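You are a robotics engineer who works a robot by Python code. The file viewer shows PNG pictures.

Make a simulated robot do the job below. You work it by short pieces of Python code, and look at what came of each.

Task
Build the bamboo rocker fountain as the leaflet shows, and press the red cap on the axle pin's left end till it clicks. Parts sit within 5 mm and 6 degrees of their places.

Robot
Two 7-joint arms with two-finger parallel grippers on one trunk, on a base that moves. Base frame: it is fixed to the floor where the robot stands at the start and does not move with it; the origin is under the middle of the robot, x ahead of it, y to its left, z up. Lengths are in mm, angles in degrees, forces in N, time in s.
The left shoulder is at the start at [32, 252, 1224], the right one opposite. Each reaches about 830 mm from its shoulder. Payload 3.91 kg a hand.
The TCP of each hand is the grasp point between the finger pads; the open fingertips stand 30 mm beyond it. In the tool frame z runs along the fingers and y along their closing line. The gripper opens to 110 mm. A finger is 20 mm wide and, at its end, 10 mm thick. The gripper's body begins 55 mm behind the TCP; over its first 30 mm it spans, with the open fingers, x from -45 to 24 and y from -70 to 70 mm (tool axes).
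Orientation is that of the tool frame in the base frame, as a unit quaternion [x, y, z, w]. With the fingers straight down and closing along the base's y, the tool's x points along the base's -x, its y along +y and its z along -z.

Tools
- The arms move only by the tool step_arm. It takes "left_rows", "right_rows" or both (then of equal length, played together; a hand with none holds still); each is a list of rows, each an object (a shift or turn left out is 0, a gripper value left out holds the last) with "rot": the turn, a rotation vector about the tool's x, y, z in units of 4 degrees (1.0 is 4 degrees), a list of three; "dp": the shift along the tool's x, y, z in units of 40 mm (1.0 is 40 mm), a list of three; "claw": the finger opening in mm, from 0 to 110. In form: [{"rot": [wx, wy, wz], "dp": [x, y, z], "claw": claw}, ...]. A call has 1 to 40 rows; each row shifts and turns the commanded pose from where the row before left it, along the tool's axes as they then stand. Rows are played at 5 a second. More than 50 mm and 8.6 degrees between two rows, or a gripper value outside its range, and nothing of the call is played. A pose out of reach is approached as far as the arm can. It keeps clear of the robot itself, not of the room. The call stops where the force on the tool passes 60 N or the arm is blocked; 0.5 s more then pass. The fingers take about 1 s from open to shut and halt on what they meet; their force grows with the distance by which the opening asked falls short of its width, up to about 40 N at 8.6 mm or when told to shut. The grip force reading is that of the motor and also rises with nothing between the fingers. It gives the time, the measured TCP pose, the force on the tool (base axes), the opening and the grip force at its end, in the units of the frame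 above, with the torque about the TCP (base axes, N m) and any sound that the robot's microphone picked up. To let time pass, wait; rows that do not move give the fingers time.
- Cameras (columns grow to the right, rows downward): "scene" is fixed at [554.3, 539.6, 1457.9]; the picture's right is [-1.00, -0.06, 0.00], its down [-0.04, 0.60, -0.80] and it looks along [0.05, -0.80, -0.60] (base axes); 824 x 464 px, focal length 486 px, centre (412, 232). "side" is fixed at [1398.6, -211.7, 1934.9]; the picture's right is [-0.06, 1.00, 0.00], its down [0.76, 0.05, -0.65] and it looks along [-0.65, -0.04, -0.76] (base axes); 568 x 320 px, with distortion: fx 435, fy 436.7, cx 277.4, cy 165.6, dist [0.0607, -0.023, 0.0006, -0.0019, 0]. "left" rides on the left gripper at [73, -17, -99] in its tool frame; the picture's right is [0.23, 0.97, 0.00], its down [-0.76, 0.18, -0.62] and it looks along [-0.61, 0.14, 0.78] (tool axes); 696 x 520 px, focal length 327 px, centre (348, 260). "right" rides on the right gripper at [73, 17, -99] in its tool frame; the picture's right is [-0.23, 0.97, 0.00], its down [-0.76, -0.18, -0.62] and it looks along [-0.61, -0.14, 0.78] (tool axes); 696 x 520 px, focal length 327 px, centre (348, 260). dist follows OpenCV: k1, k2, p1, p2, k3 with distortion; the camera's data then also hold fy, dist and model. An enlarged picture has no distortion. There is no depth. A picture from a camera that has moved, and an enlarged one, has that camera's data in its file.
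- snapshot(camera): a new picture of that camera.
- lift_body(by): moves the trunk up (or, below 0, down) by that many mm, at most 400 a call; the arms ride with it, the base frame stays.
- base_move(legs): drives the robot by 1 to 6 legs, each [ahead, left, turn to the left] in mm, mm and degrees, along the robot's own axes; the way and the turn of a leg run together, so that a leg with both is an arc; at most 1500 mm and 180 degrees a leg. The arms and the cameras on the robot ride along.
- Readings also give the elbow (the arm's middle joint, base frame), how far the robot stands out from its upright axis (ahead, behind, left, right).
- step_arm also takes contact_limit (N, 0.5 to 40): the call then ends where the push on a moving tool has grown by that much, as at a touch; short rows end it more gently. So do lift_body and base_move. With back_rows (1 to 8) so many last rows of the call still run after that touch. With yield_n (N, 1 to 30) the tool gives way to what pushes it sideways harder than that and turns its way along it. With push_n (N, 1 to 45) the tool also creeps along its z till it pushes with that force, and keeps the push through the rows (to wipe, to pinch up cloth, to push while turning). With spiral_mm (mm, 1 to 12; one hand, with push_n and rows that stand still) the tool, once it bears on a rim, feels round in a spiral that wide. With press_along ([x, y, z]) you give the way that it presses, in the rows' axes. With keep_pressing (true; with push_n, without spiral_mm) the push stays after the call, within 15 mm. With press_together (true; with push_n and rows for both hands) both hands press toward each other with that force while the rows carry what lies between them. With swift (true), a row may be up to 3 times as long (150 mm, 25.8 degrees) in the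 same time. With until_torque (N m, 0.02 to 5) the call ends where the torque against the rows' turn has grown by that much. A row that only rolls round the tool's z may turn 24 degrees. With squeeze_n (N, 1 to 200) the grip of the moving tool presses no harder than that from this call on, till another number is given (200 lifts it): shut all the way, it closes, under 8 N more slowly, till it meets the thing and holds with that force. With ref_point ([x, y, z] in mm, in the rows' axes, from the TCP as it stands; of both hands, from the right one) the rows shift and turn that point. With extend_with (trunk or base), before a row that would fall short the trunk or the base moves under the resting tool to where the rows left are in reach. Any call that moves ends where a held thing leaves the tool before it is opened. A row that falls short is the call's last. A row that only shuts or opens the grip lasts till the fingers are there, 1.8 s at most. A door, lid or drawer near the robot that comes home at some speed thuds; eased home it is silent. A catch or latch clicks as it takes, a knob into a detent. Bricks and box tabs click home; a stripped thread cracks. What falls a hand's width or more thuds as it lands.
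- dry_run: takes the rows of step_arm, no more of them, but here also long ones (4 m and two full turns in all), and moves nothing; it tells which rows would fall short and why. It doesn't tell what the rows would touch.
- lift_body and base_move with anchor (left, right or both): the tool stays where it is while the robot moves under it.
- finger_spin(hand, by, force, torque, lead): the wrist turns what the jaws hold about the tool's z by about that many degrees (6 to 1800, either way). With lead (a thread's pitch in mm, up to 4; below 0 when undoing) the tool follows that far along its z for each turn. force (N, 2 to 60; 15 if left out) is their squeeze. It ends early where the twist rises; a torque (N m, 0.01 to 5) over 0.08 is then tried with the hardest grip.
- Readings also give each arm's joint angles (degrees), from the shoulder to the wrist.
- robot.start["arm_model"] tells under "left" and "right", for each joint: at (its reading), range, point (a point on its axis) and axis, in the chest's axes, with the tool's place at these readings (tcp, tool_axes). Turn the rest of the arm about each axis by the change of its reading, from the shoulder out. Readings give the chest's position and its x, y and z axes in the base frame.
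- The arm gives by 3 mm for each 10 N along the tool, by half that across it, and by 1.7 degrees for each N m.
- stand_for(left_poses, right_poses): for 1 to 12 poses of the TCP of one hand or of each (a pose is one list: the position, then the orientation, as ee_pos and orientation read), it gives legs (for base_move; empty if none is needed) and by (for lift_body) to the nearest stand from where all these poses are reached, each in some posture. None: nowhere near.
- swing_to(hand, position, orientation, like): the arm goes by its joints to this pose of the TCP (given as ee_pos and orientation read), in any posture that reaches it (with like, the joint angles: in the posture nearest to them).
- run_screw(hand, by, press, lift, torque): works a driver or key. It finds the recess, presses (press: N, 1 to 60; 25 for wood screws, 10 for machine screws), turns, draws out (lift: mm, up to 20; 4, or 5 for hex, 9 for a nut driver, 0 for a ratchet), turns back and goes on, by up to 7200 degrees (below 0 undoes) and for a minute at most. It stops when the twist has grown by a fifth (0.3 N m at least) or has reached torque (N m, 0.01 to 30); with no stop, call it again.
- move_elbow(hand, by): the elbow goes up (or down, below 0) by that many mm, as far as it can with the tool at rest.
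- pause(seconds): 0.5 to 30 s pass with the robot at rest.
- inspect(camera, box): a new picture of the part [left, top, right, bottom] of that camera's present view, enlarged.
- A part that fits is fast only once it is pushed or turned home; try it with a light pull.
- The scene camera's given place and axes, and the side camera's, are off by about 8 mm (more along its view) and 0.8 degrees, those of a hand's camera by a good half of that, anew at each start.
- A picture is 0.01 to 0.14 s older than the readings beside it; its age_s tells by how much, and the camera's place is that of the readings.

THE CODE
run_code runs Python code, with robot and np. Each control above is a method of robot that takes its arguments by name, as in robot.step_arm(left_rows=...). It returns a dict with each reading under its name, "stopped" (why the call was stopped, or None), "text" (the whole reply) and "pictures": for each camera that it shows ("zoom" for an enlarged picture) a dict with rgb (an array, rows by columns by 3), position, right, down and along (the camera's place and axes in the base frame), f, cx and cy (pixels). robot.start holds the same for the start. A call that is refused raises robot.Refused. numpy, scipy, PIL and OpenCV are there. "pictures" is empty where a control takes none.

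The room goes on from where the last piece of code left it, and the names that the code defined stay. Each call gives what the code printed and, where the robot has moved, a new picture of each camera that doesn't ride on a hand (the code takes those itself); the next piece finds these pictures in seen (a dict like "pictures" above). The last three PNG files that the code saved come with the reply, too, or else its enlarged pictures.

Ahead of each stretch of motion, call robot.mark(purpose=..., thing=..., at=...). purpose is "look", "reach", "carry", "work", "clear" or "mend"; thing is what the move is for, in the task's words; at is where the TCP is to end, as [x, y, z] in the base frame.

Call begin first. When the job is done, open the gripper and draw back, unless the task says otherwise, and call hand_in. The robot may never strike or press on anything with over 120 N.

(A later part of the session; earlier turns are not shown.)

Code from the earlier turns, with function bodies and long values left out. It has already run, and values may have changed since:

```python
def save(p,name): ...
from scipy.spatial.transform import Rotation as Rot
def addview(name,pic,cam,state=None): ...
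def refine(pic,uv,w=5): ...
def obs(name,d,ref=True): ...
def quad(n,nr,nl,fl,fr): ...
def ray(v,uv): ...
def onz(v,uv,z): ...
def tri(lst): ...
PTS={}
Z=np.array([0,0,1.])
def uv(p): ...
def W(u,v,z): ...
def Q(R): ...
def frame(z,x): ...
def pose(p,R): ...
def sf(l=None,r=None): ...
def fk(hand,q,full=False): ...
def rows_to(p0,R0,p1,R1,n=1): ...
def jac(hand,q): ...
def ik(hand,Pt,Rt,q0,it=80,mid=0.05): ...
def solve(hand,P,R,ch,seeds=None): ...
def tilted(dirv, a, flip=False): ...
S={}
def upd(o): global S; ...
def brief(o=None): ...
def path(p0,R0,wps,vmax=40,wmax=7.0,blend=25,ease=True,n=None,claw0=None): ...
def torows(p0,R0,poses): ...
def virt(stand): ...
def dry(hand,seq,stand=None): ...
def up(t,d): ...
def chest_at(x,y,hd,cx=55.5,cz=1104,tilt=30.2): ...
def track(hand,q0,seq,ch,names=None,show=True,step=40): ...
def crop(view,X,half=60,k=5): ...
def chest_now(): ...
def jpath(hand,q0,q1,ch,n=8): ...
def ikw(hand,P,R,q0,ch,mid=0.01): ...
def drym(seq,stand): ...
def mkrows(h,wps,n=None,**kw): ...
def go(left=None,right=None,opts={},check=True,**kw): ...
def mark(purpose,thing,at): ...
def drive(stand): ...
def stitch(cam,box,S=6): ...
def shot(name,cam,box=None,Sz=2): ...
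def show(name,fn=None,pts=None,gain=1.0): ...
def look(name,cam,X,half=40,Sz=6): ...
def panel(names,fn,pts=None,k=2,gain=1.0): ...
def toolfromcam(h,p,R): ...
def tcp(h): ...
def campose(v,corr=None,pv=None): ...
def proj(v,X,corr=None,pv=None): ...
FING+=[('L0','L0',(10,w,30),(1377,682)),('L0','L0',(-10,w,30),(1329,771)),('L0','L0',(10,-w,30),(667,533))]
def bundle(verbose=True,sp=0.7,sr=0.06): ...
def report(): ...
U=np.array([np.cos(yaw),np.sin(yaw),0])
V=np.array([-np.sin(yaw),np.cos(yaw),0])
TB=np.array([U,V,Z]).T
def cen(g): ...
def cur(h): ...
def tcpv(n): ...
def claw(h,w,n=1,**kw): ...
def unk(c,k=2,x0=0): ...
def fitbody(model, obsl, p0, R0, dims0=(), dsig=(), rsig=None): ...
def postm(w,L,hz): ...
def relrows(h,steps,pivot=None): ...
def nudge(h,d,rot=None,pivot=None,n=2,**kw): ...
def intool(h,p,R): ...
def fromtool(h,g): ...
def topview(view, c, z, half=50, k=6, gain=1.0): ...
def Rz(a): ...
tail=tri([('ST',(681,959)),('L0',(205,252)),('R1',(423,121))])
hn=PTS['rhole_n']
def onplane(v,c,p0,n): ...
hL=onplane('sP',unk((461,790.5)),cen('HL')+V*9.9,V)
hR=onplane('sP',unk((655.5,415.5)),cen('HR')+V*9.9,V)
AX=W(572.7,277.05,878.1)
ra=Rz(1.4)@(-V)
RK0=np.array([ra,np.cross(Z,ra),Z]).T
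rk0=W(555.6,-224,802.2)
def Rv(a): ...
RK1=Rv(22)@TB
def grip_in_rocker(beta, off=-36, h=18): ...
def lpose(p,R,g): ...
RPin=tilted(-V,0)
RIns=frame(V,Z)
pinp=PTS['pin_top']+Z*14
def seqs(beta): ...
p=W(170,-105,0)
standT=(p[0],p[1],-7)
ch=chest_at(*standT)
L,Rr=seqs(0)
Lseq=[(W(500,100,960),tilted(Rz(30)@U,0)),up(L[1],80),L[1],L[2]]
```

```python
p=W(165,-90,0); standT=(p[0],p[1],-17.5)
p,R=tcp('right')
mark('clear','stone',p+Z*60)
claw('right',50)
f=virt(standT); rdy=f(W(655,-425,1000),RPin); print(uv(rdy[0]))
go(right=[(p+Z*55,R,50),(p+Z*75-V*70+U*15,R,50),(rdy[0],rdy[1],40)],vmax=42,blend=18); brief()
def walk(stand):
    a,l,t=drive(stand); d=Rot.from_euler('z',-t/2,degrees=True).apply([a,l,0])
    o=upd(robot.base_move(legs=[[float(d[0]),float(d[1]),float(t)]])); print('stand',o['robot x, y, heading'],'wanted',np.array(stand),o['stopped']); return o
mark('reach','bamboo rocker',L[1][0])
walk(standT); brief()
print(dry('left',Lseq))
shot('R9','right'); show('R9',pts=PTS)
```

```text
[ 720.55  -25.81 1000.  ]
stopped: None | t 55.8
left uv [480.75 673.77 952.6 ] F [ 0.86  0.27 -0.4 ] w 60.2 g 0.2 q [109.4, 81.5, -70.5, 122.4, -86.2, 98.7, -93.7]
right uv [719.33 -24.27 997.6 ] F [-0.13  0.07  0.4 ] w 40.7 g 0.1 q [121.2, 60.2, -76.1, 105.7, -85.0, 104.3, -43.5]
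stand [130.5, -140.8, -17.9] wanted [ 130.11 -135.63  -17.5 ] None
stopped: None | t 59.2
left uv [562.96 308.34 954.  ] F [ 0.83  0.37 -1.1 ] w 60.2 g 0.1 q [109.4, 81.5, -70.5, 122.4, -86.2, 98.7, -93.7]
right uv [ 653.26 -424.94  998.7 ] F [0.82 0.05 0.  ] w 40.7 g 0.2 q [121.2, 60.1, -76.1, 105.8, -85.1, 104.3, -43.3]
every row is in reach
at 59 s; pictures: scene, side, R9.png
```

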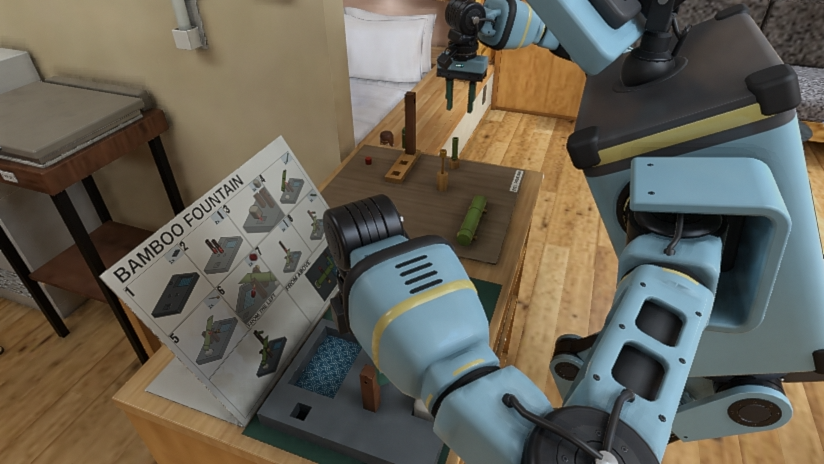

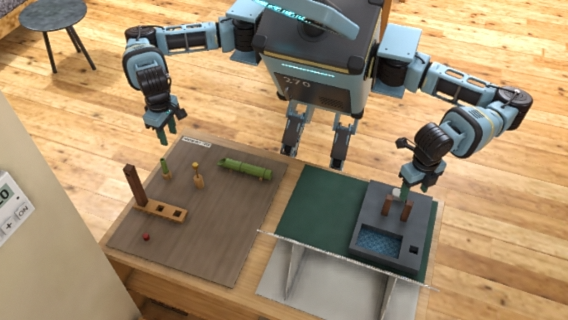

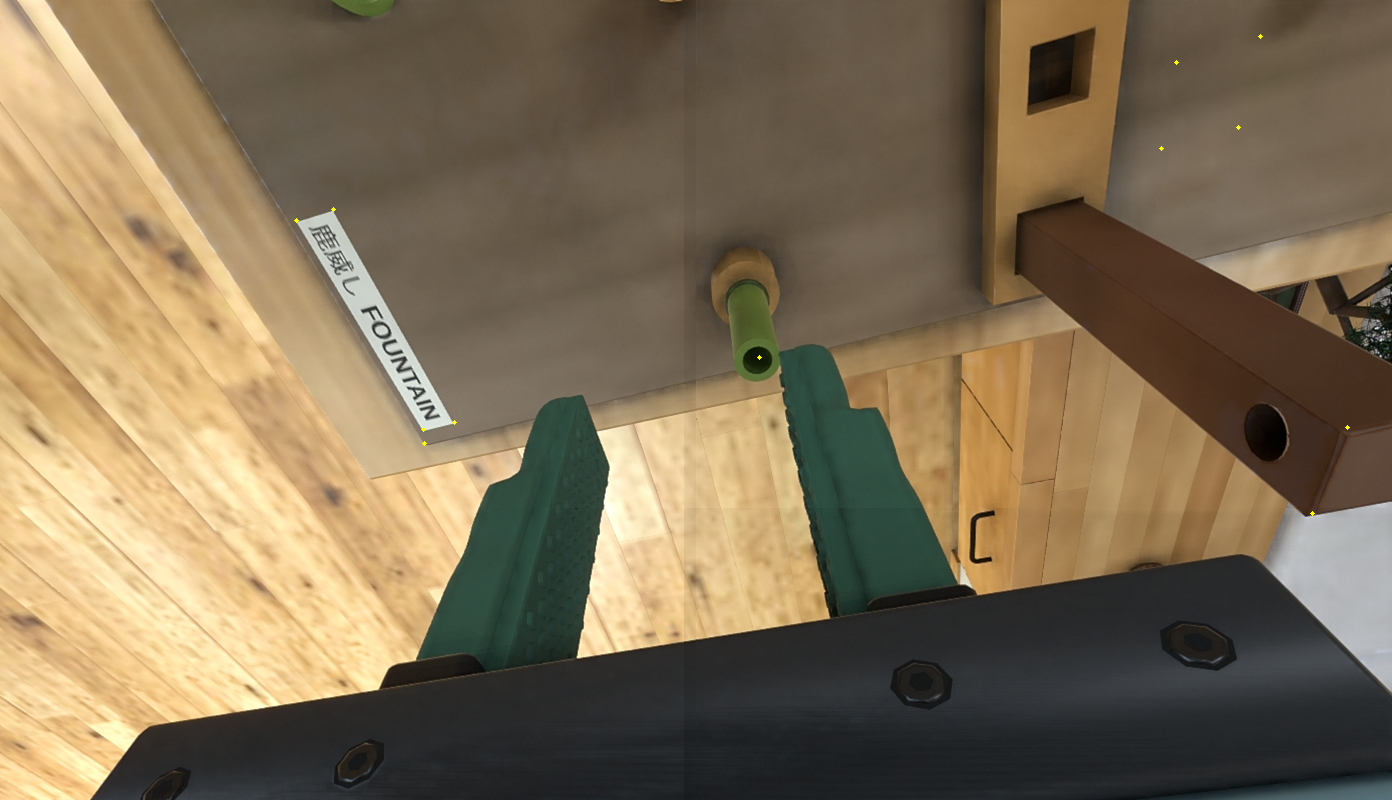

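```python
obs('R9',{**quad('Lb',(424,430),(297,221),(334,210),(454,423))}); obs('R9',{'spout_top':(757,360),'PT_nr':(1310,516),'PT_nl':(1344,430)},ref=False)
POSTT={f'{g}top{a}{b}':cen(g)+a*9.9*U+b*9.9*V+Z*80.5 for g in('HL','HR') for a in(-1,1) for b in (-1,1)}
shot('L1','left',[0,0,696,380],2.5); show('L1',pts={**PTS,**POSTT})
```

```text
at 59 s; pictures: L1.png
```

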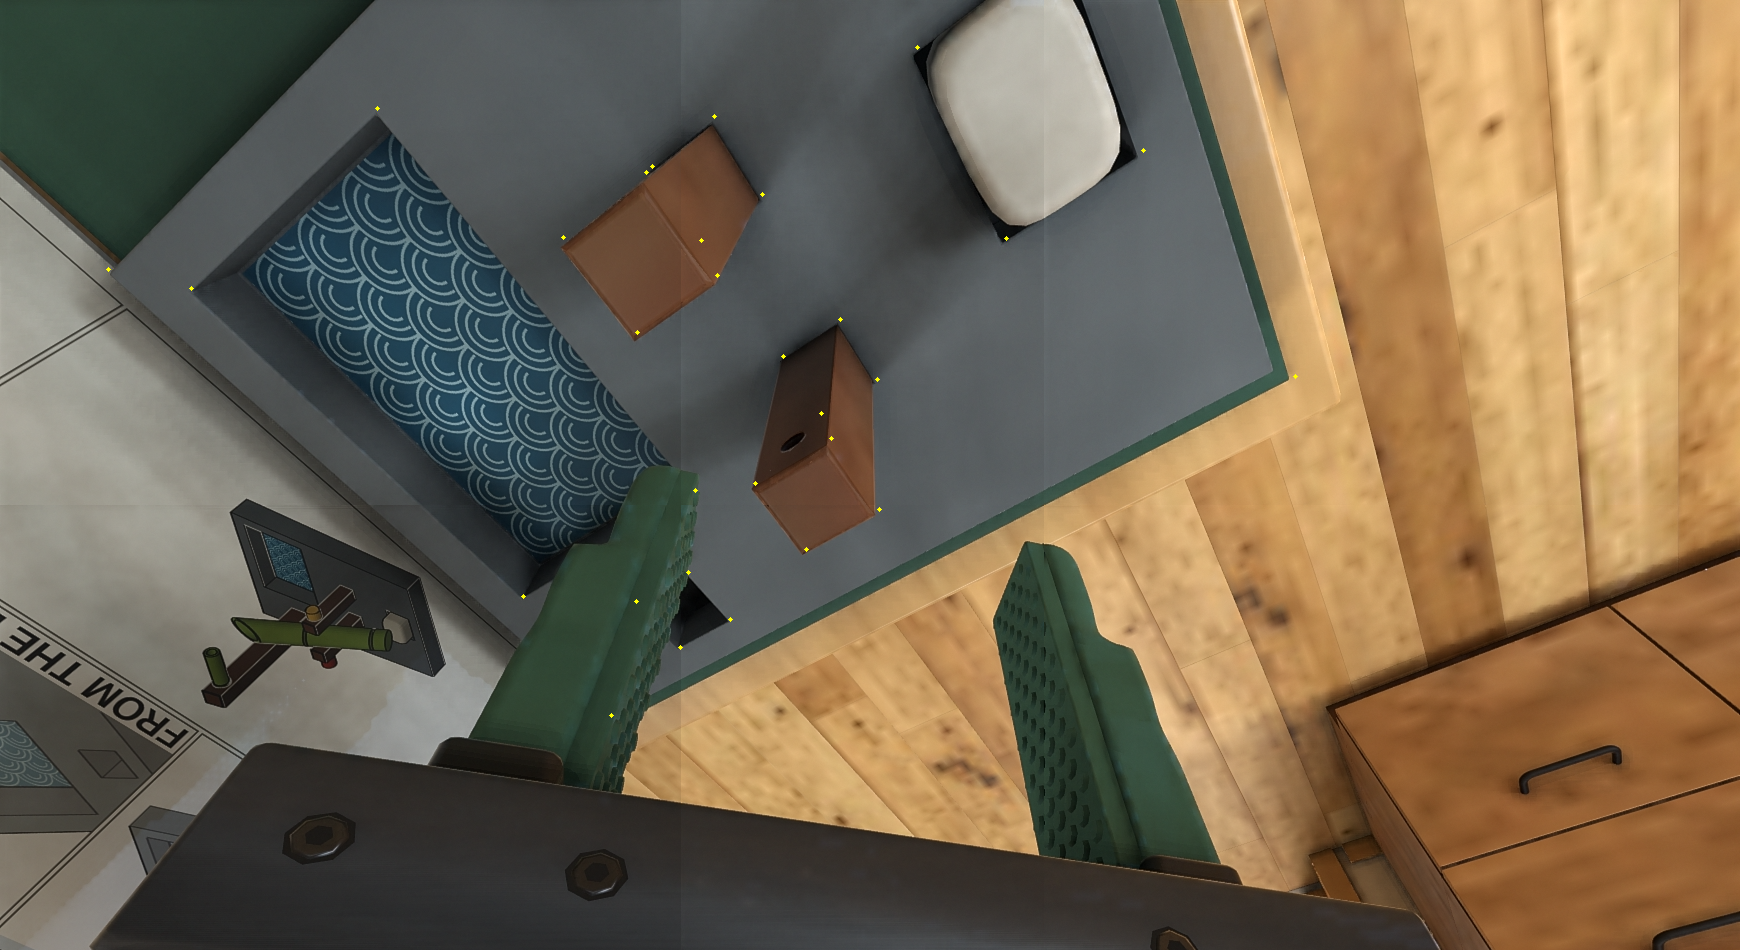

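```python
obs('L1',{'P_nr':(378,115),'P_fr':(195,292),'P_fl':(523,595),'S_fr':(914,56),'S_fl':(1003,242),'S_nl':(1137,156),'HT_nl':(727,620),'M_nl':(1289,379),'HR_nr':(712,124),'HL_nr':(837,325),'B_nl':(1273,370)})
w=30.1
FING+=[('L1','L1',(10,w,30),(1025,542)),('L1','L1',(-10,w,30),(993,620)),('L1','L1',(10,-w,30),(697,473))]
bundle(sp=1.0); report()
AX=(cen('HL')+cen('HR'))/2+Z*68.1; print('AX',uv(AX))
tail=tri([('ST',(681,959)),('L0',(205,252)),('R1',(423,121))]); print('tail',uv(tail))
rk0=tail+ra*89; gL=grip_in_rocker(0); pk=lpose(rk0,RK0,gL); print(uv(rk0))
mark('reach','bamboo rocker',pk[0])
go(left=[(W(535,100,965),tilted(Rz(60)@U,0),56),(pk[0]+Z*85+V*45,pk[1],56),(pk[0]+Z*45,pk[1],56)],vmax=42,blend=18); brief()
print(uv(tcp('left')[0]))
shot('L2','left',[100,0,600,350],3); show('L2',pts={**PTS,'t':tail,'h1':rk0+RK0[:,1]*16,'h2':rk0-RK0[:,1]*16})
```

```text
scene [ 0.09 -2.75  4.08 -0.33  0.54  0.9 ]
side [-0.72  0.15  9.96 -0.27 -0.24  0.13]
left [ 2.82 -3.64 -8.09 -0.14 -0.07  0.18]
right [ 0.91  0.52  5.24 -0.31  0.33  0.15]
SB rms 0.43 worst P_fr 1.1 
ST rms 0.62 worst P2_nl 1.1 
DB rms 0.5 worst B_fr 1.2 
DT rms 0.92 worst T_nr 2.2 
L0 rms 0.41 worst P_fr 0.8 [-0.02 -0.19 -0.14 -0.01 -0.01  0.02]
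R0 rms 0.89 worst T_nr 1.6 [ 0.18  0.05  0.05  0.02 -0.05  0.07]
R1 rms 0.4 worst pinhold 0.5 [ 0.21  1.17  0.6  -0.03  0.02  0.02]
R2 rms 0.73 worst T_fr 1.5 [-0.43 -1.77  0.36  0.05  0.07  0.07]
R3 rms 0.3 worst cap_top 0.6 [ 0.1   0.09  0.36  0.03 -0.01 -0.05]
R4 rms 0.62 worst P_fr 1.2 [ 0.28 -0.04 -0.2  -0.04  0.01 -0.05]
R5 rms 0.2 worst P2_fr 0.3 [-0.11  0.27  0.31  0.   -0.   -0.  ]
R6 rms 0.5 worst M_fr 0.6 [ 0.63  0.21 -0.66 -0.05 -0.   -0.04]
R9 rms 0.19 worst spout_top 0.4 [ 0.28 -0.48 -0.13  0.01 -0.   -0.  ]
L1 rms 0.61 worst P_fl 1.3 [ 0.61 -0.15 -1.47  0.01  0.01 -0.01]
finger mm [[-0.0, -0.6], [0.6, 0.5], [-1.0, -0.3], [0.8, -0.6], [0.2, -0.3], [-1.3, -0.7], [0.2, 0.6], [-0.4, -0.5], [0.3, 0.3], [-0.4, -0.4], [-0.5, 0.2], [-0.2, -0.7], [-0.6, 0.3], [0.5, 0.1], [-0.2, -0.4], [-0.5, 0.5], [1.0, 0.2]]
yaw -17.60181560788085 len 269.30884042389175 199.6184253982281
HR [573.09 248.22 809.71] du 20.49 dv 20.36 yaw 0.23
HL [572.9  306.15 809.78] du 20.25 dv 20.44 yaw -0.11
HT [667.93 352.15 809.75] du 24.28 dv 24.49 yaw 0.12
S [493.21 277.24 809.7 ] du 38.81 dv 49.11 yaw -0.05
P1 [ 797.11 -348.74  888.71] du 19.37 dv 20.04 yaw 0.80
P2 [ 798.33 -408.2   888.84] du 19.27 dv 20.31 yaw 2.52
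PT [ 799.51 -468.46  974.66] du 23.37 dv 24.62 yaw 2.08
M_nr [447.09 -49.43 778.91]
T_nl [ 472.7  -102.04  784.56]
cap_top [ 898.41 -396.6   802.39]
pin_top [ 667.2  -341.62  894.03]
pinhold [ 667.36 -341.69  830.25]
spout_top [ 669.85 -461.97  871.12]
rhole_n [ 539.42 -224.23  802.95]
P1hole [ 796.92 -338.9   875.64]
AX [573.   277.18 877.84]
tail [ 553.57 -135.15  801.67]
[ 555.75 -224.12  801.67]
stopped: None | t 62.4
left uv [ 554.94 -189.12  863.8 ] F [-0.04 -0.85 -0.3 ] w 56.2 g 0.0 q [109.4, -1.8, -87.2, 95.8, -100.1, 94.2, 8.6]
right uv [ 653.42 -424.78  998.8 ] F [ 0.44 -0.07  0.4 ] w 40.7 g 0.1 q [121.5, 60.1, -76.0, 105.8, -85.0, 104.5, -43.3]
[ 553.64 -190.21  862.76]
at 62 s; pictures: scene, side, L2.png
```

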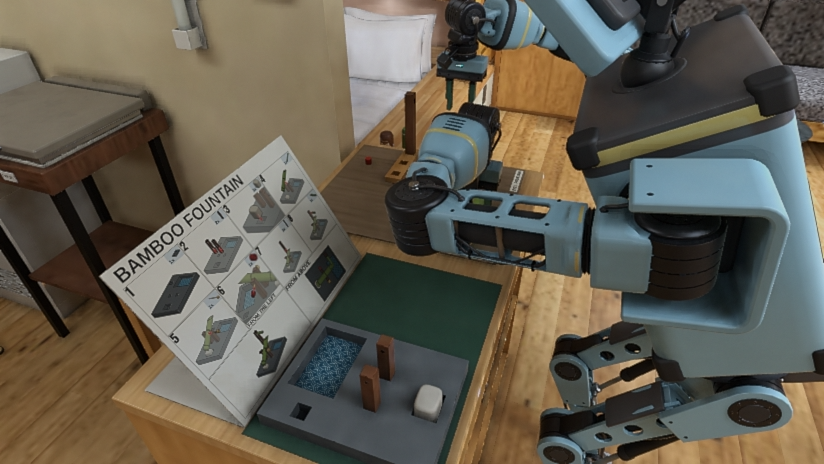

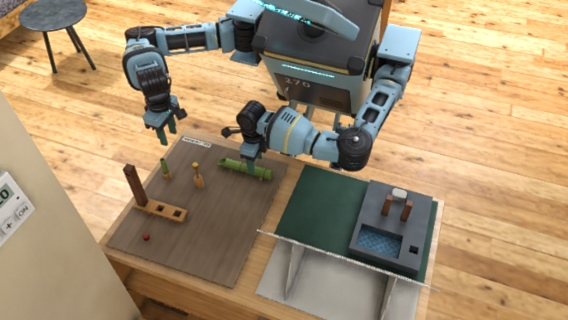

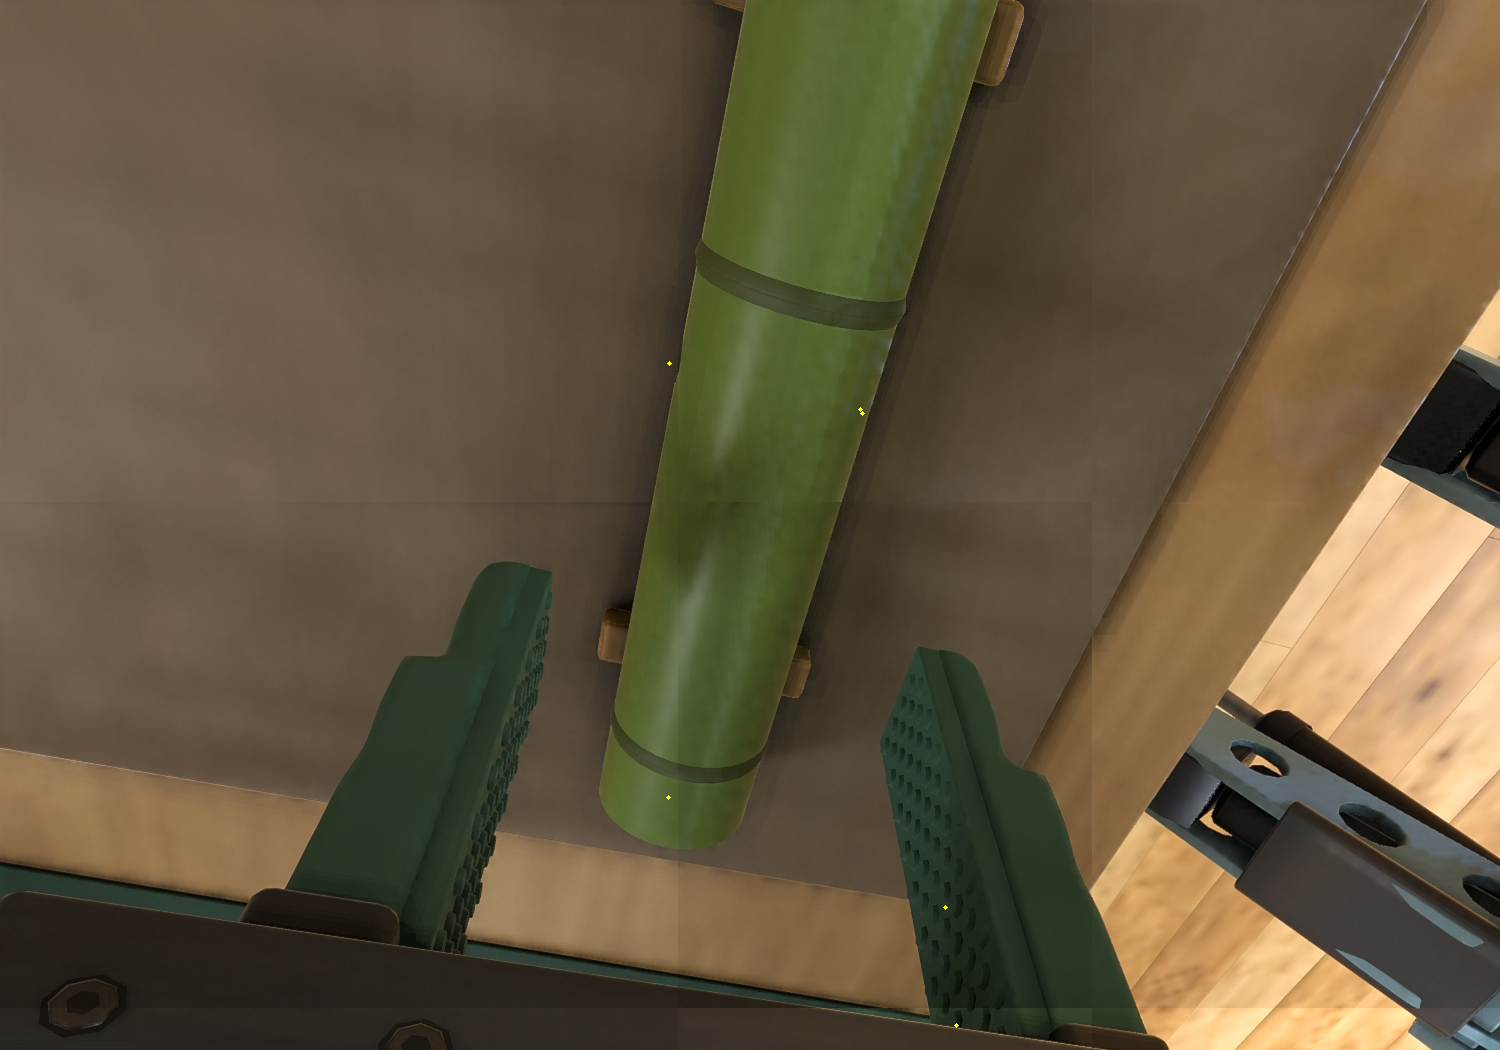

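```python
go(left=[(pk[0]-U*1.2+Z*0.7,pk[1])],vmax=22); brief(); print(uv(tcp('left')[0]),uv(pk[0]))
shot('L3','left',[100,0,600,350],3); show('L3',pts={'t':tail,'h1':rk0+RK0[:,1]*16,'h2':rk0-RK0[:,1]*16})
```

```text
stopped: None | t 63.6
left uv [ 553.82 -185.59  822.8 ] F [-0.51 -0.06  0.  ] w 56.2 g 0.0 q [106.0, -1.1, -90.8, 95.3, -103.9, 90.8, 7.9]
right uv [ 653.26 -424.94  998.7 ] F [-0.29 -0.41  0.1 ] w 40.7 g 0.0 q [121.5, 60.1, -76.0, 105.8, -85.0, 104.5, -43.3]
[ 552.87 -185.9   822.64] [ 554.87 -188.13  819.67]
at 64 s; pictures: scene, side, L3.png
```

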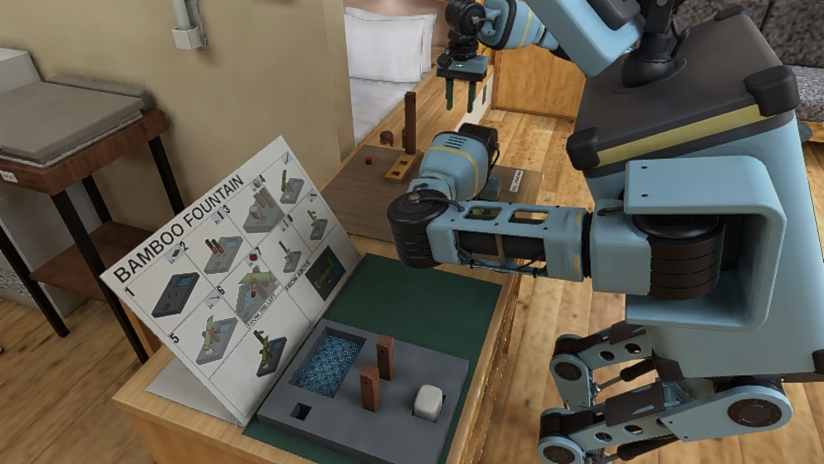

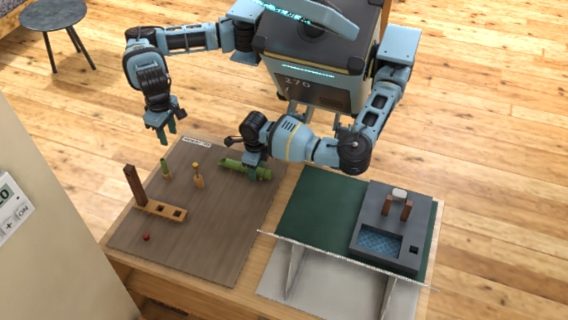

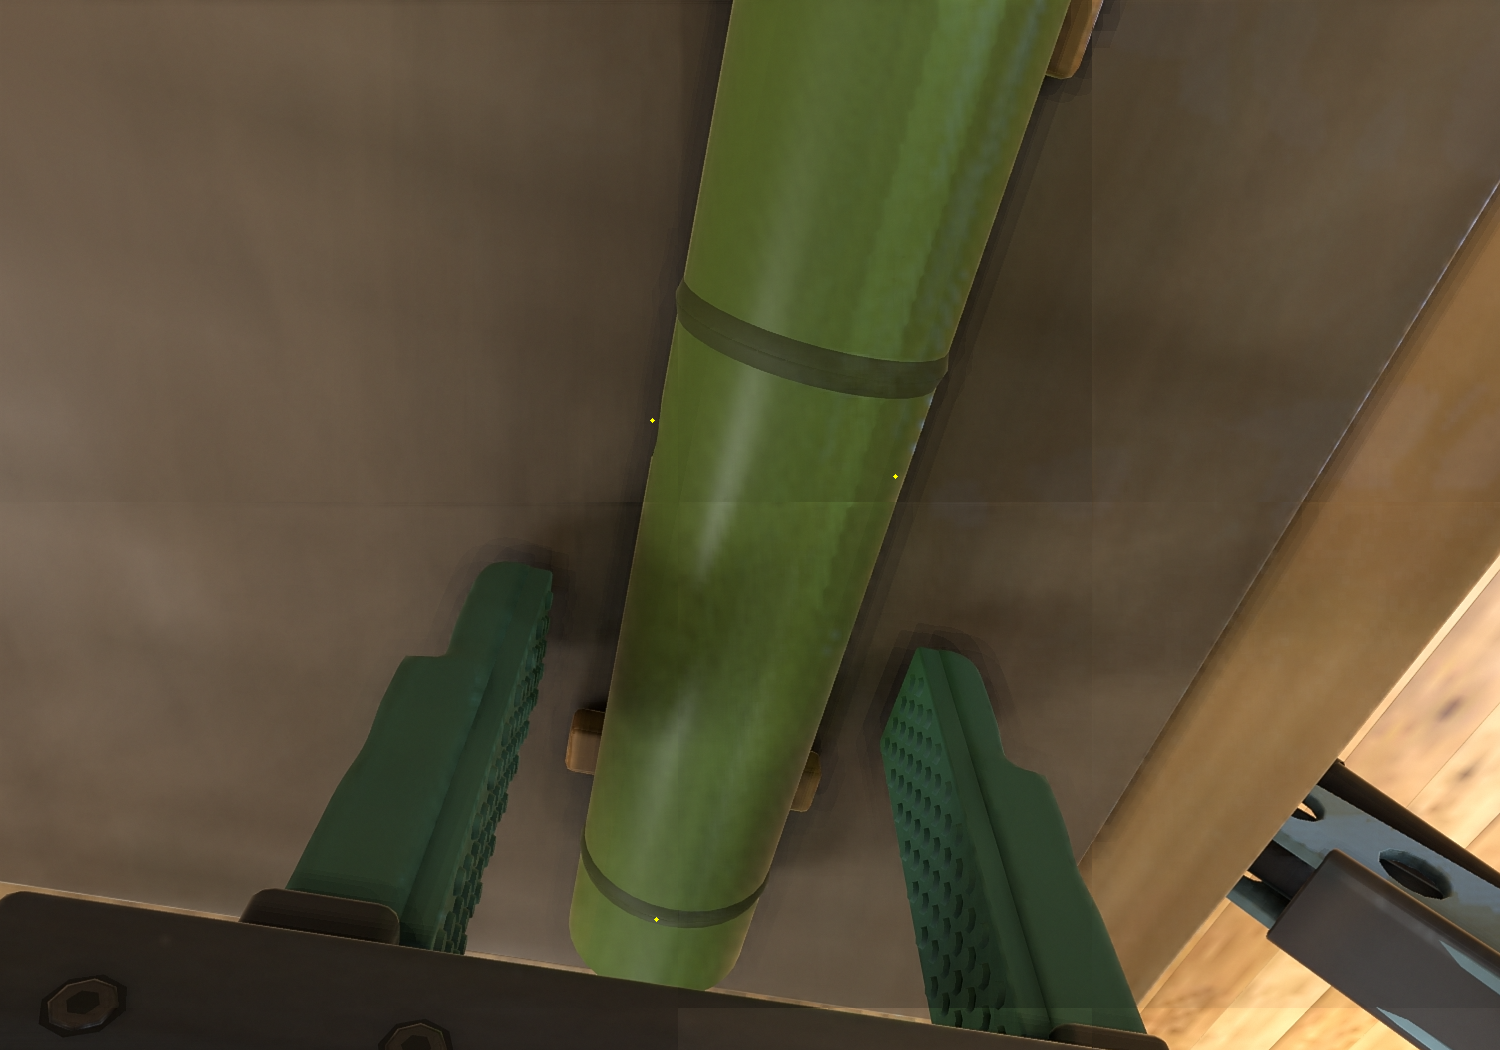

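```python
o=upd(robot.step_arm(left_rows=relrows('left',[(U*0.8-Z*1.3,None,40),(Z*0,None,0),(Z*0,None,0)]))); 
if S['left_grip_force']<35: claw('left',0)
brief()
pg,Rg=tcp('left'); GR=intool('left',rk0-U*0.9,RK0); GR=(GR[0]*[1,0,1],GR[1]); print(GR)
def ltool(p,R): 
    Rt=R@GR[1].T; return p-Rt@GR[0],Rt
hold=ltool(AX,RK1); above=ltool(AX+Z*62,RK1)
for (u0,v0,hd) in [(120,215,-17.5),(120,180,-17.5),(110,250,-17.5),(130,200,-12)]:
    p=W(u0,v0,0); stB=(p[0],p[1],hd); f=virt(stB); car=f(*above)
    print('--',u0,v0,hd,uv(car[0]))
    q,w_=track('left',S['left_joint angles'],[(pg+Z*60,Rg),(pg+Z*90+V*70+U*20,Rz(20)@Rg),car,f(*hold)],chest_now())
    ins=W(573,206,878)
    q,w_=track('right',S['right_joint angles'],[(pinp,RPin),(pinp+Z*65,RPin),f(ins-V*130+Z*90,RIns),f(ins-V*110,RIns),f(ins,RIns)],chest_now())
```

```text
stopped: None | t 64.4
left uv [ 554.2  -185.79  822.5 ] F [-0.52 -1.    0.2 ] w 30.7 g 40.8 q [106.0, -1.2, -91.0, 95.2, -104.2, 90.7, 7.4]
right uv [ 653.35 -424.91  998.7 ] F [ 0.42  0.66 -0.3 ] w 40.7 g 0.1 q [121.5, 60.1, -76.0, 105.8, -85.0, 104.5, -43.3]
(array([38.38, -0.  , 20.01]), array([[ 1.  , -0.01, -0.  ],
       [-0.01, -1.  , -0.  ],
       [-0.  ,  0.  , -1.  ]]))
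-- 120 215 -17.5 [577.35 -35.55 944.18]
0 [ 554. -186.  882.] q [121.  -2. -95.  97. -90.  85.  10.] m 21 e 0 elbow [ 568.  121. 1098.]
1 [ 574. -116.  912.] q [126.  10. -96. 105. -85.  84.  26.] m 25 e 0 elbow [ 568.  191. 1131.]
2 [577. -36. 944.] q [ 131.   24.  -96.  128. -104.   88.  104.] m 16 e 0 elbow [ 547.  269. 1154.]
3 [577. -36. 882.] q [ 124.   23. -101.  128. -114.   86.  106.] m 16 e 0 elbow [ 553.  265. 1112.]
0 [ 667. -341.  908.] q [121.  50. -91. 107. -90.  89. -34.] m 16 e 0 elbow [ 473. -581. 1101.]
1 [ 667. -341.  973.] q [129.  50. -90. 105. -83.  95. -34.] m 20 e 0 elbow [ 472. -579. 1133.]
2 [ 619. -237.  968.] q [ 70.  59. -50. 111. -27.  47. -85.] m 24 e 0 elbow [ 374. -617.  961.]
3 [ 619. -217.  878.] q [ 60.  50. -49. 103. -34.  50. -93.] m 35 e 0 elbow [ 368. -586.  908.]
4 [ 620. -107.  878.] q [ 64.  37. -55. 104. -47.  38. -83.] m 40 e 0 elbow [ 409. -524.  875.]
-- 120 180 -17.5 [577.6   -0.55 944.18]
0 [ 554. -186.  882.] q [121.  -2. -95.  97. -90.  85.  10.] m 21 e 0 elbow [ 568.  121. 1098.]
1 [ 574. -116.  912.] q [126.  10. -96. 105. -85.  84.  26.] m 25 e 0 elbow [ 568.  191. 1131.]
2 [578.  -1. 944.] q [ 130.   31.  -95.  132. -105.   89.  101.] m 12 e 0 elbow [ 533.  306. 1146.]
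3 [578.  -1. 882.] q [ 122.   31. -100.  132. -116.   87.  103.] m 12 e 0 elbow [ 538.  303. 1103.]
0 [ 667. -341.  908.] q [121.  50. -91. 107. -90.  89. -34.] m 16 e 0 elbow [ 473. -581. 1101.]
1 [ 667. -341.  973.] q [129.  50. -90. 105. -83.  95. -34.] m 20 e 0 elbow [ 472. -579. 1133.]
2 [ 619. -202.  968.] q [ 70.  54. -50. 113. -34.  43. -80.] m 24 e 0 elbow [ 390. -599.  945.]
3 [ 619. -182.  878.] q [ 60.  46. -49. 104. -39.  46. -89.] m 34 e 0 elbow [ 379. -567.  893.]
4 [620. -72. 878.] q [ 66.  32. -57. 102. -52.  36. -80.] m 40 e 0 elbow [ 422. -500.  867.]
-- 110 250 -17.5 [587.11 -70.62 944.18]
0 [ 554. -186.  882.] q [121.  -2. -95.  97. -90.  85.  10.] m 21 e 0 elbow [ 568.  121. 1098.]
1 [ 574. -116.  912.] q [126.  10. -96. 105. -85.  84.  26.] m 25 e 0 elbow [ 568.  191. 1131.]
2 [587. -71. 944.] q [ 131.   18.  -96.  122. -103.   87.  104.] m 22 e 0 elbow [ 557.  233. 1159.]
3 [587. -71. 882.] q [ 125.   17. -101.  122. -113.   85.  107.] m 22 e 0 elbow [ 563.  229. 1118.]
0 [ 667. -341.  908.] q [121.  50. -91. 107. -90.  89. -34.] m 16 e 0 elbow [ 473. -581. 1101.]
1 [ 667. -341.  973.] q [129.  50. -90. 105. -83.  95. -34.] m 20 e 0 elbow [ 472. -579. 1133.]
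2 [ 629. -272.  968.] q [ 71.  62. -50. 107. -22.  52. -89.] m 24 e 0 elbow [ 366. -627.  975.]
3 [ 629. -252.  878.] q [ 61.  53. -49. 100. -29.  54. -96.] m 39 e 0 elbow [ 365. -598.  921.]
4 [ 630. -142.  878.] q [ 64.  40. -53. 102. -42.  43. -87.] m 42 e 0 elbow [ 402. -542.  885.]
-- 130 200 -12 [572.76 -59.21 944.18]
0 [ 554. -186.  882.] q [121.  -2. -95.  97. -90.  85.  10.] m 21 e 0 elbow [ 568.  121. 1098.]
1 [ 574. -116.  912.] q [126.  10. -96. 105. -85.  84.  26.] m 25 e 0 elbow [ 568.  191. 1131.]
2 [573. -59. 944.] q [ 131.   21.  -95.  127. -104.   87.  101.] m 17 e 0 elbow [ 553.  250. 1155.]
3 [573. -59. 882.] q [ 124.   20. -101.  126. -114.   85.  103.] m 17 e 0 elbow [ 559.  246. 1113.]
0 [ 667. -341.  908.] q [121.  50. -91. 107. -90.  89. -34.] m 16 e 0 elbow [ 473. -581. 1101.]
1 [ 667. -341.  973.] q [129.  50. -90. 105. -83.  95. -34.] m 20 e 0 elbow [ 472. -579. 1133.]
2 [ 595. -264.  968.] q [ 64.  68. -48. 119. -20.  40. -92.] m 25 e 0 elbow [ 334. -644.  987.]
3 [ 597. -244.  878.] q [ 53.  58. -46. 110. -28.  43. -98.] m 28 e 0 elbow [ 332. -614.  925.]
4 [ 608. -135.  878.] q [ 61.  43. -54. 110. -45.  32. -85.] m 33 e 0 elbow [ 384. -554.  883.]
at 64 s; pictures: scene, side
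```

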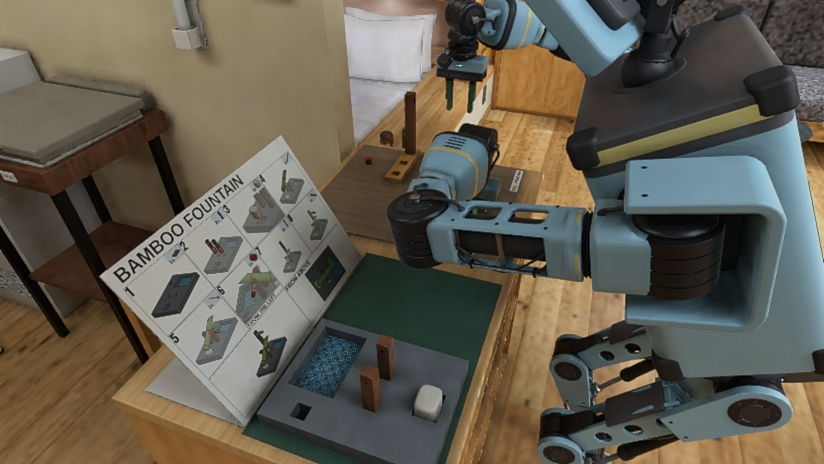

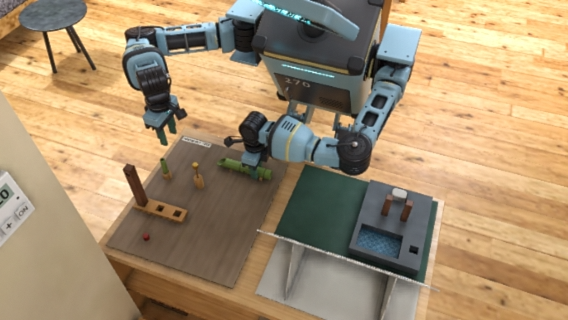

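```python
p=W(118,215,0); standB=(p[0],p[1],-17.5); f=virt(standB); car=f(*above)
pinp=PTS['pin_top']+Z*16.5
mark('carry','bamboo rocker',above[0])
go(left=[(pg+Z*45,Rg),(pg+Z*85+V*75+U*10,Rz(15)@Rg),car],right=[(W(662,-385,990),RPin),(pinp+Z*55,RPin)],vmax=40,blend=14); brief()
shot('R10','right',[150,0,550,330],3); show('R10',pts=PTS); print(uv(tcp('right')[0]))
```

```text
stopped: None | t 68.1
left uv [579.33 -34.01 943.7 ] F [ 0.22 -0.03 -1.6 ] w 30.7 g 40.0 q [119.0, 24.5, -84.6, 128.2, -109.3, 99.1, 100.5]
right uv [ 667.37 -339.38  966.3 ] F [ 0.37 -0.51  1.1 ] w 40.7 g 0.1 q [119.1, 48.9, -78.9, 105.6, -87.7, 100.3, -33.3]
[ 667.96 -339.34  965.83]
at 68 s; pictures: scene, side, R10.png
```

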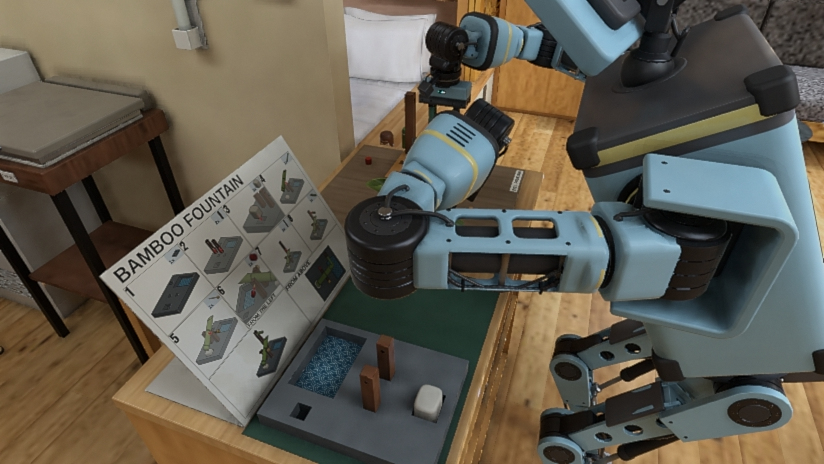

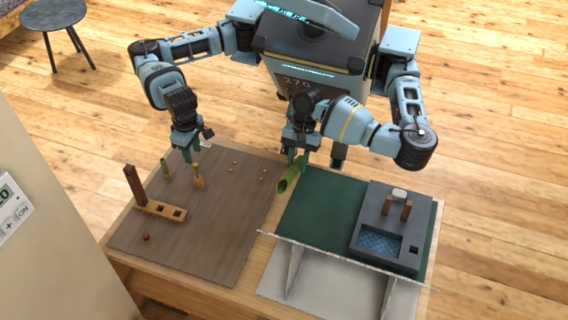

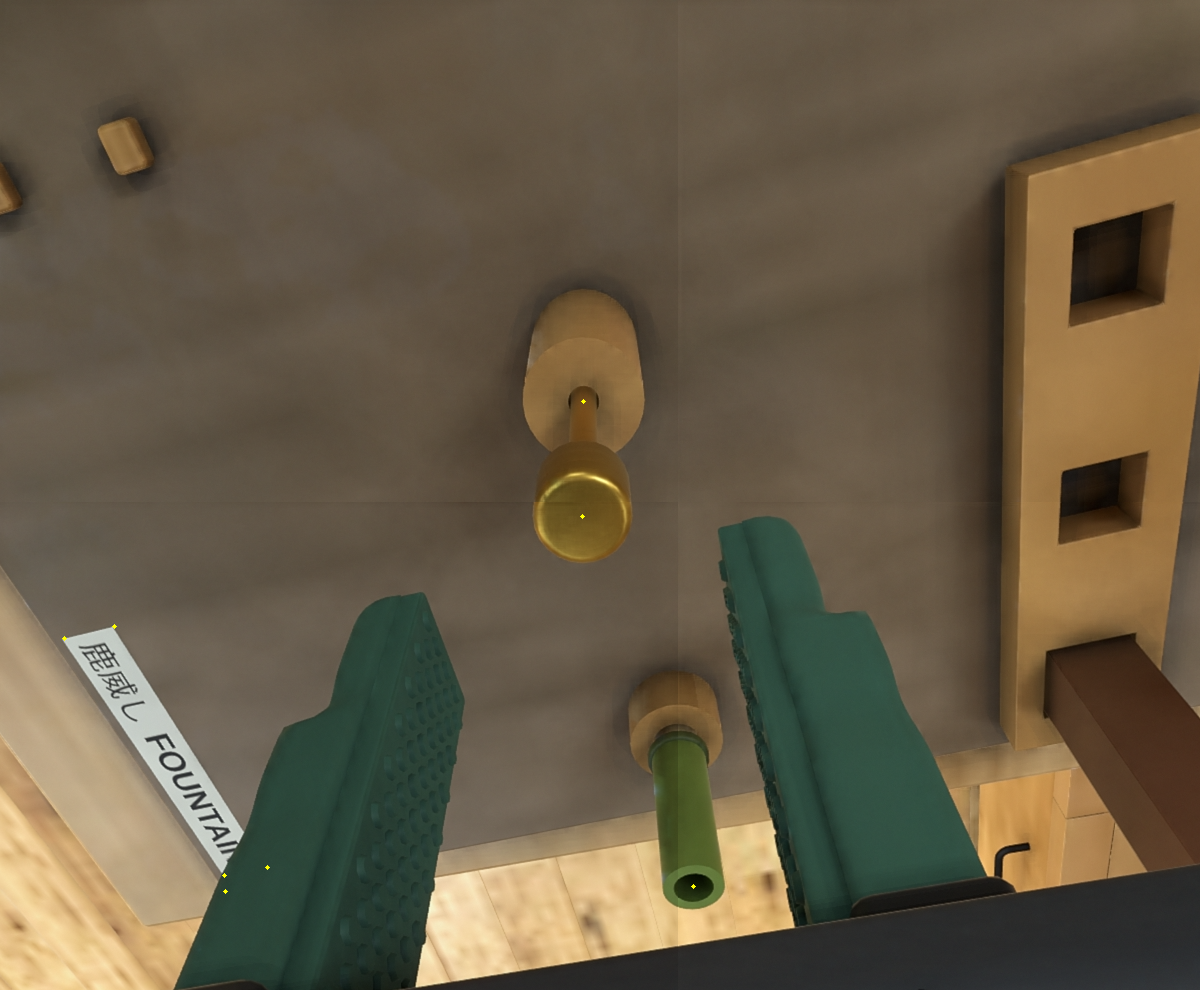

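```python
obs('R10',{'pin_top':(582.5,517),'pinhold':(583.5,401),'spout_top':(693.5,887)},ref=False); obs('R10',{'Lb_nl':(64,639),'Lb_fl':(115,627)})
pinp=PTS['pin_top']+Z*17
mark('reach','axle pin',pinp)
go(right=[(pinp,RPin,32)],vmax=25); brief(); print(uv(tcp('right')[0]),uv(pinp))
shot('R11','right',[230,60,470,300],4); show('R11',pts=PTS)
look('d2','side',PTS['pin_top'],20); panel(['d2'],'a.png',PTS,k=3)
```

```text
stopped: None | t 69.6
left uv [579.3 -33.6 943.8] F [-0.26 -0.19 -0.2 ] w 30.7 g 40.4 q [118.9, 24.6, -84.5, 128.2, -109.2, 99.1, 100.3]
right uv [ 666.35 -342.43  911.4 ] F [0.51 0.06 0.1 ] w 32.5 g 0.0 q [113.5, 50.0, -80.9, 106.9, -92.8, 95.2, -33.5]
[ 666.13 -343.04  911.87] [ 667.2  -341.62  911.03]
panel widths [720]
at 70 s; pictures: scene, side, R11.png, a.png
```

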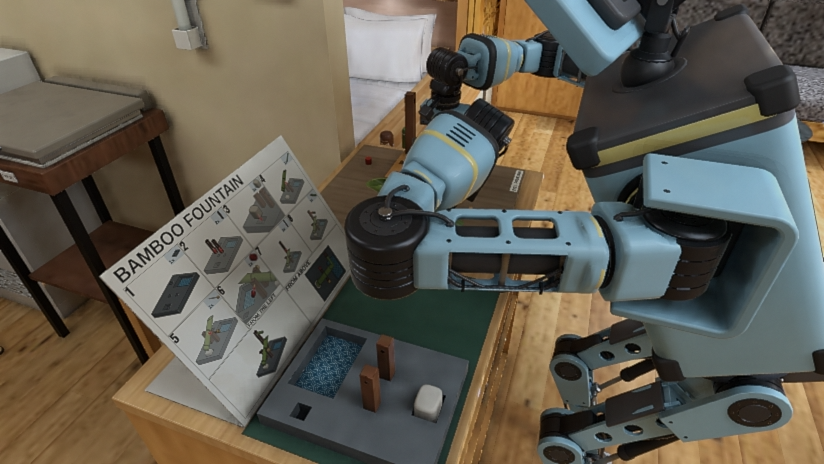

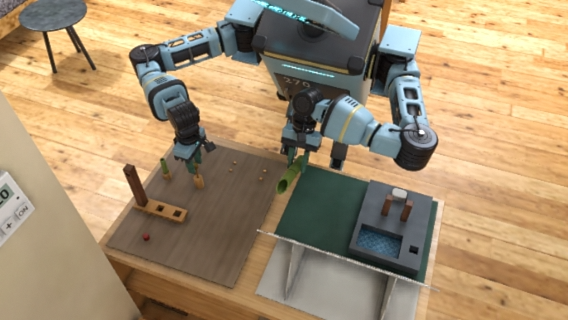

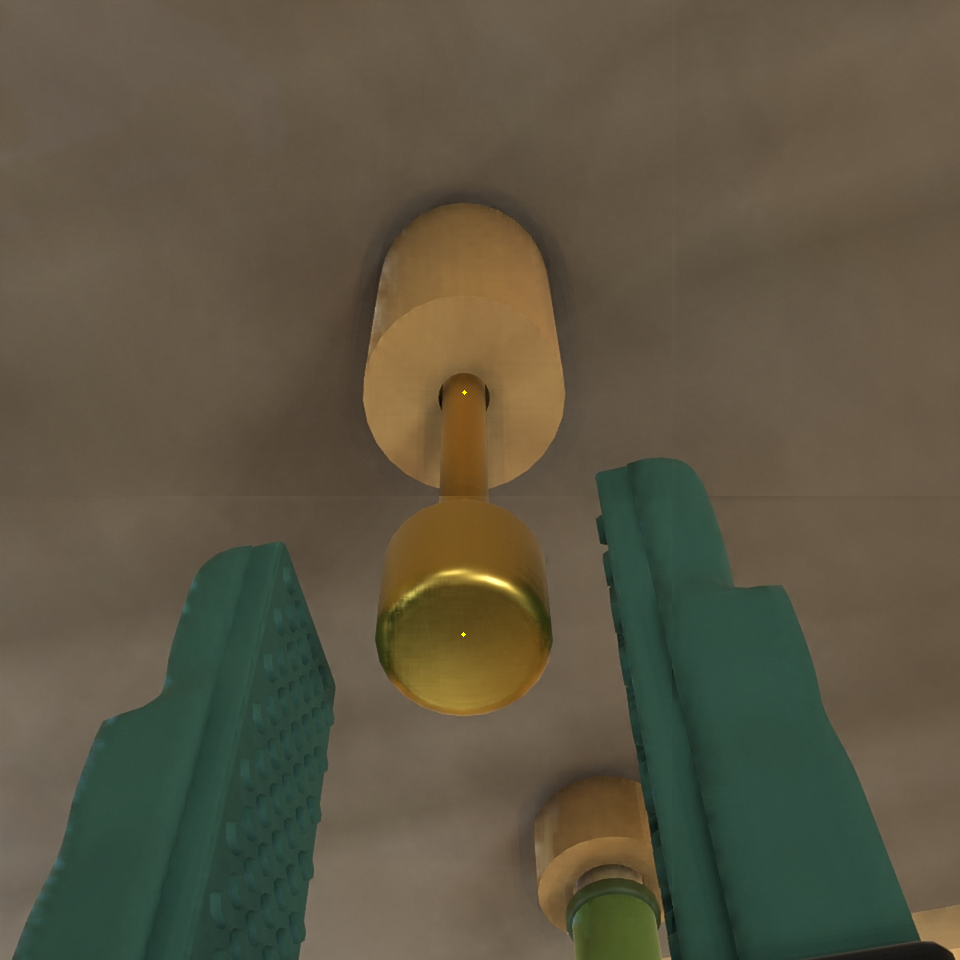

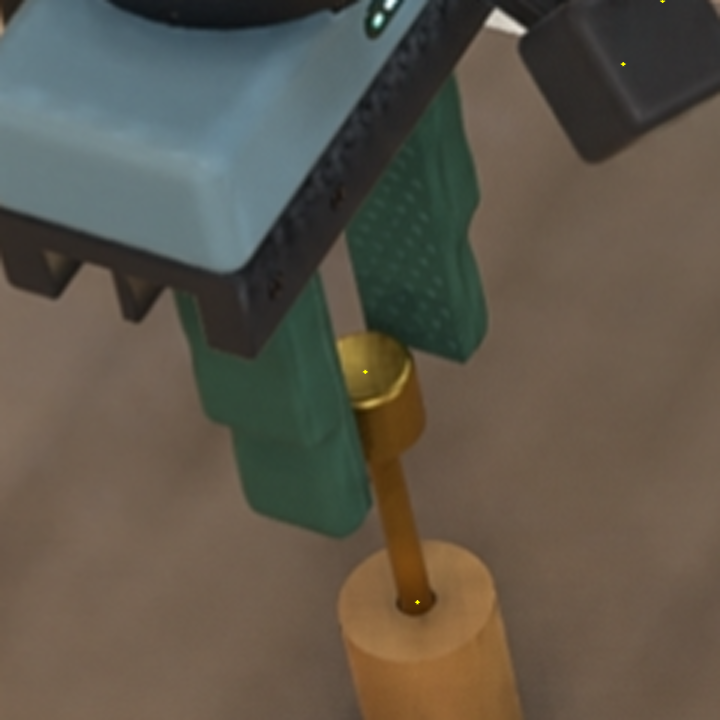

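```python
o=upd(robot.step_arm(right_rows=relrows('right',[(W(1.0,0.9,-0.8),None,24)]))); claw('right',0); brief()
pg,Rg=tcp('right'); print(uv(pg))
shot('R12','right',[230,60,470,300],4)
ins=W(573,206,878); f=virt(standB); carR=f(ins-V*150+Z*75,RIns)
mark('carry','axle pin',ins-V*110)
go(right=[(pg+Z*62,Rg),(pg+Z*75+V*10-U*5,Rot.from_rotvec(U*np.radians(15)).as_matrix()@Rg),carR],vmax=35,blend=10); brief()
print('elbow',uv(S['right_elbow']))
shot('R13','right',[200,0,500,300],4); show('R13')
```

```text
stopped: None | t 70.5
left uv [579.3 -33.6 943.8] F [ 0.8   0.78 -0.4 ] w 30.7 g 39.7 q [118.9, 24.6, -84.5, 128.2, -109.2, 99.1, 100.3]
right uv [ 667.78 -341.66  911.  ] F [-1.14 -0.36  0.  ] w 16.1 g 39.7 q [113.4, 49.8, -80.9, 106.6, -92.9, 95.1, -33.6]
[ 666.96 -341.44  909.6 ]
stopped: None | t 74.3
left uv [579.4  -33.57 944.1 ] F [-0.84 -1.   -1.  ] w 30.7 g 40.2 q [118.6, 24.6, -84.8, 128.1, -109.6, 98.9, 100.3]
right uv [ 621.42 -256.59  954.2 ] F [ 0.15 -0.48  0.1 ] w 16.1 g 39.9 q [67.3, 59.9, -49.4, 108.4, -24.9, 50.3, -89.4]
elbow [ 365.39 -619.89  964.2 ]
at 74 s; pictures: scene, side, R13.png
```

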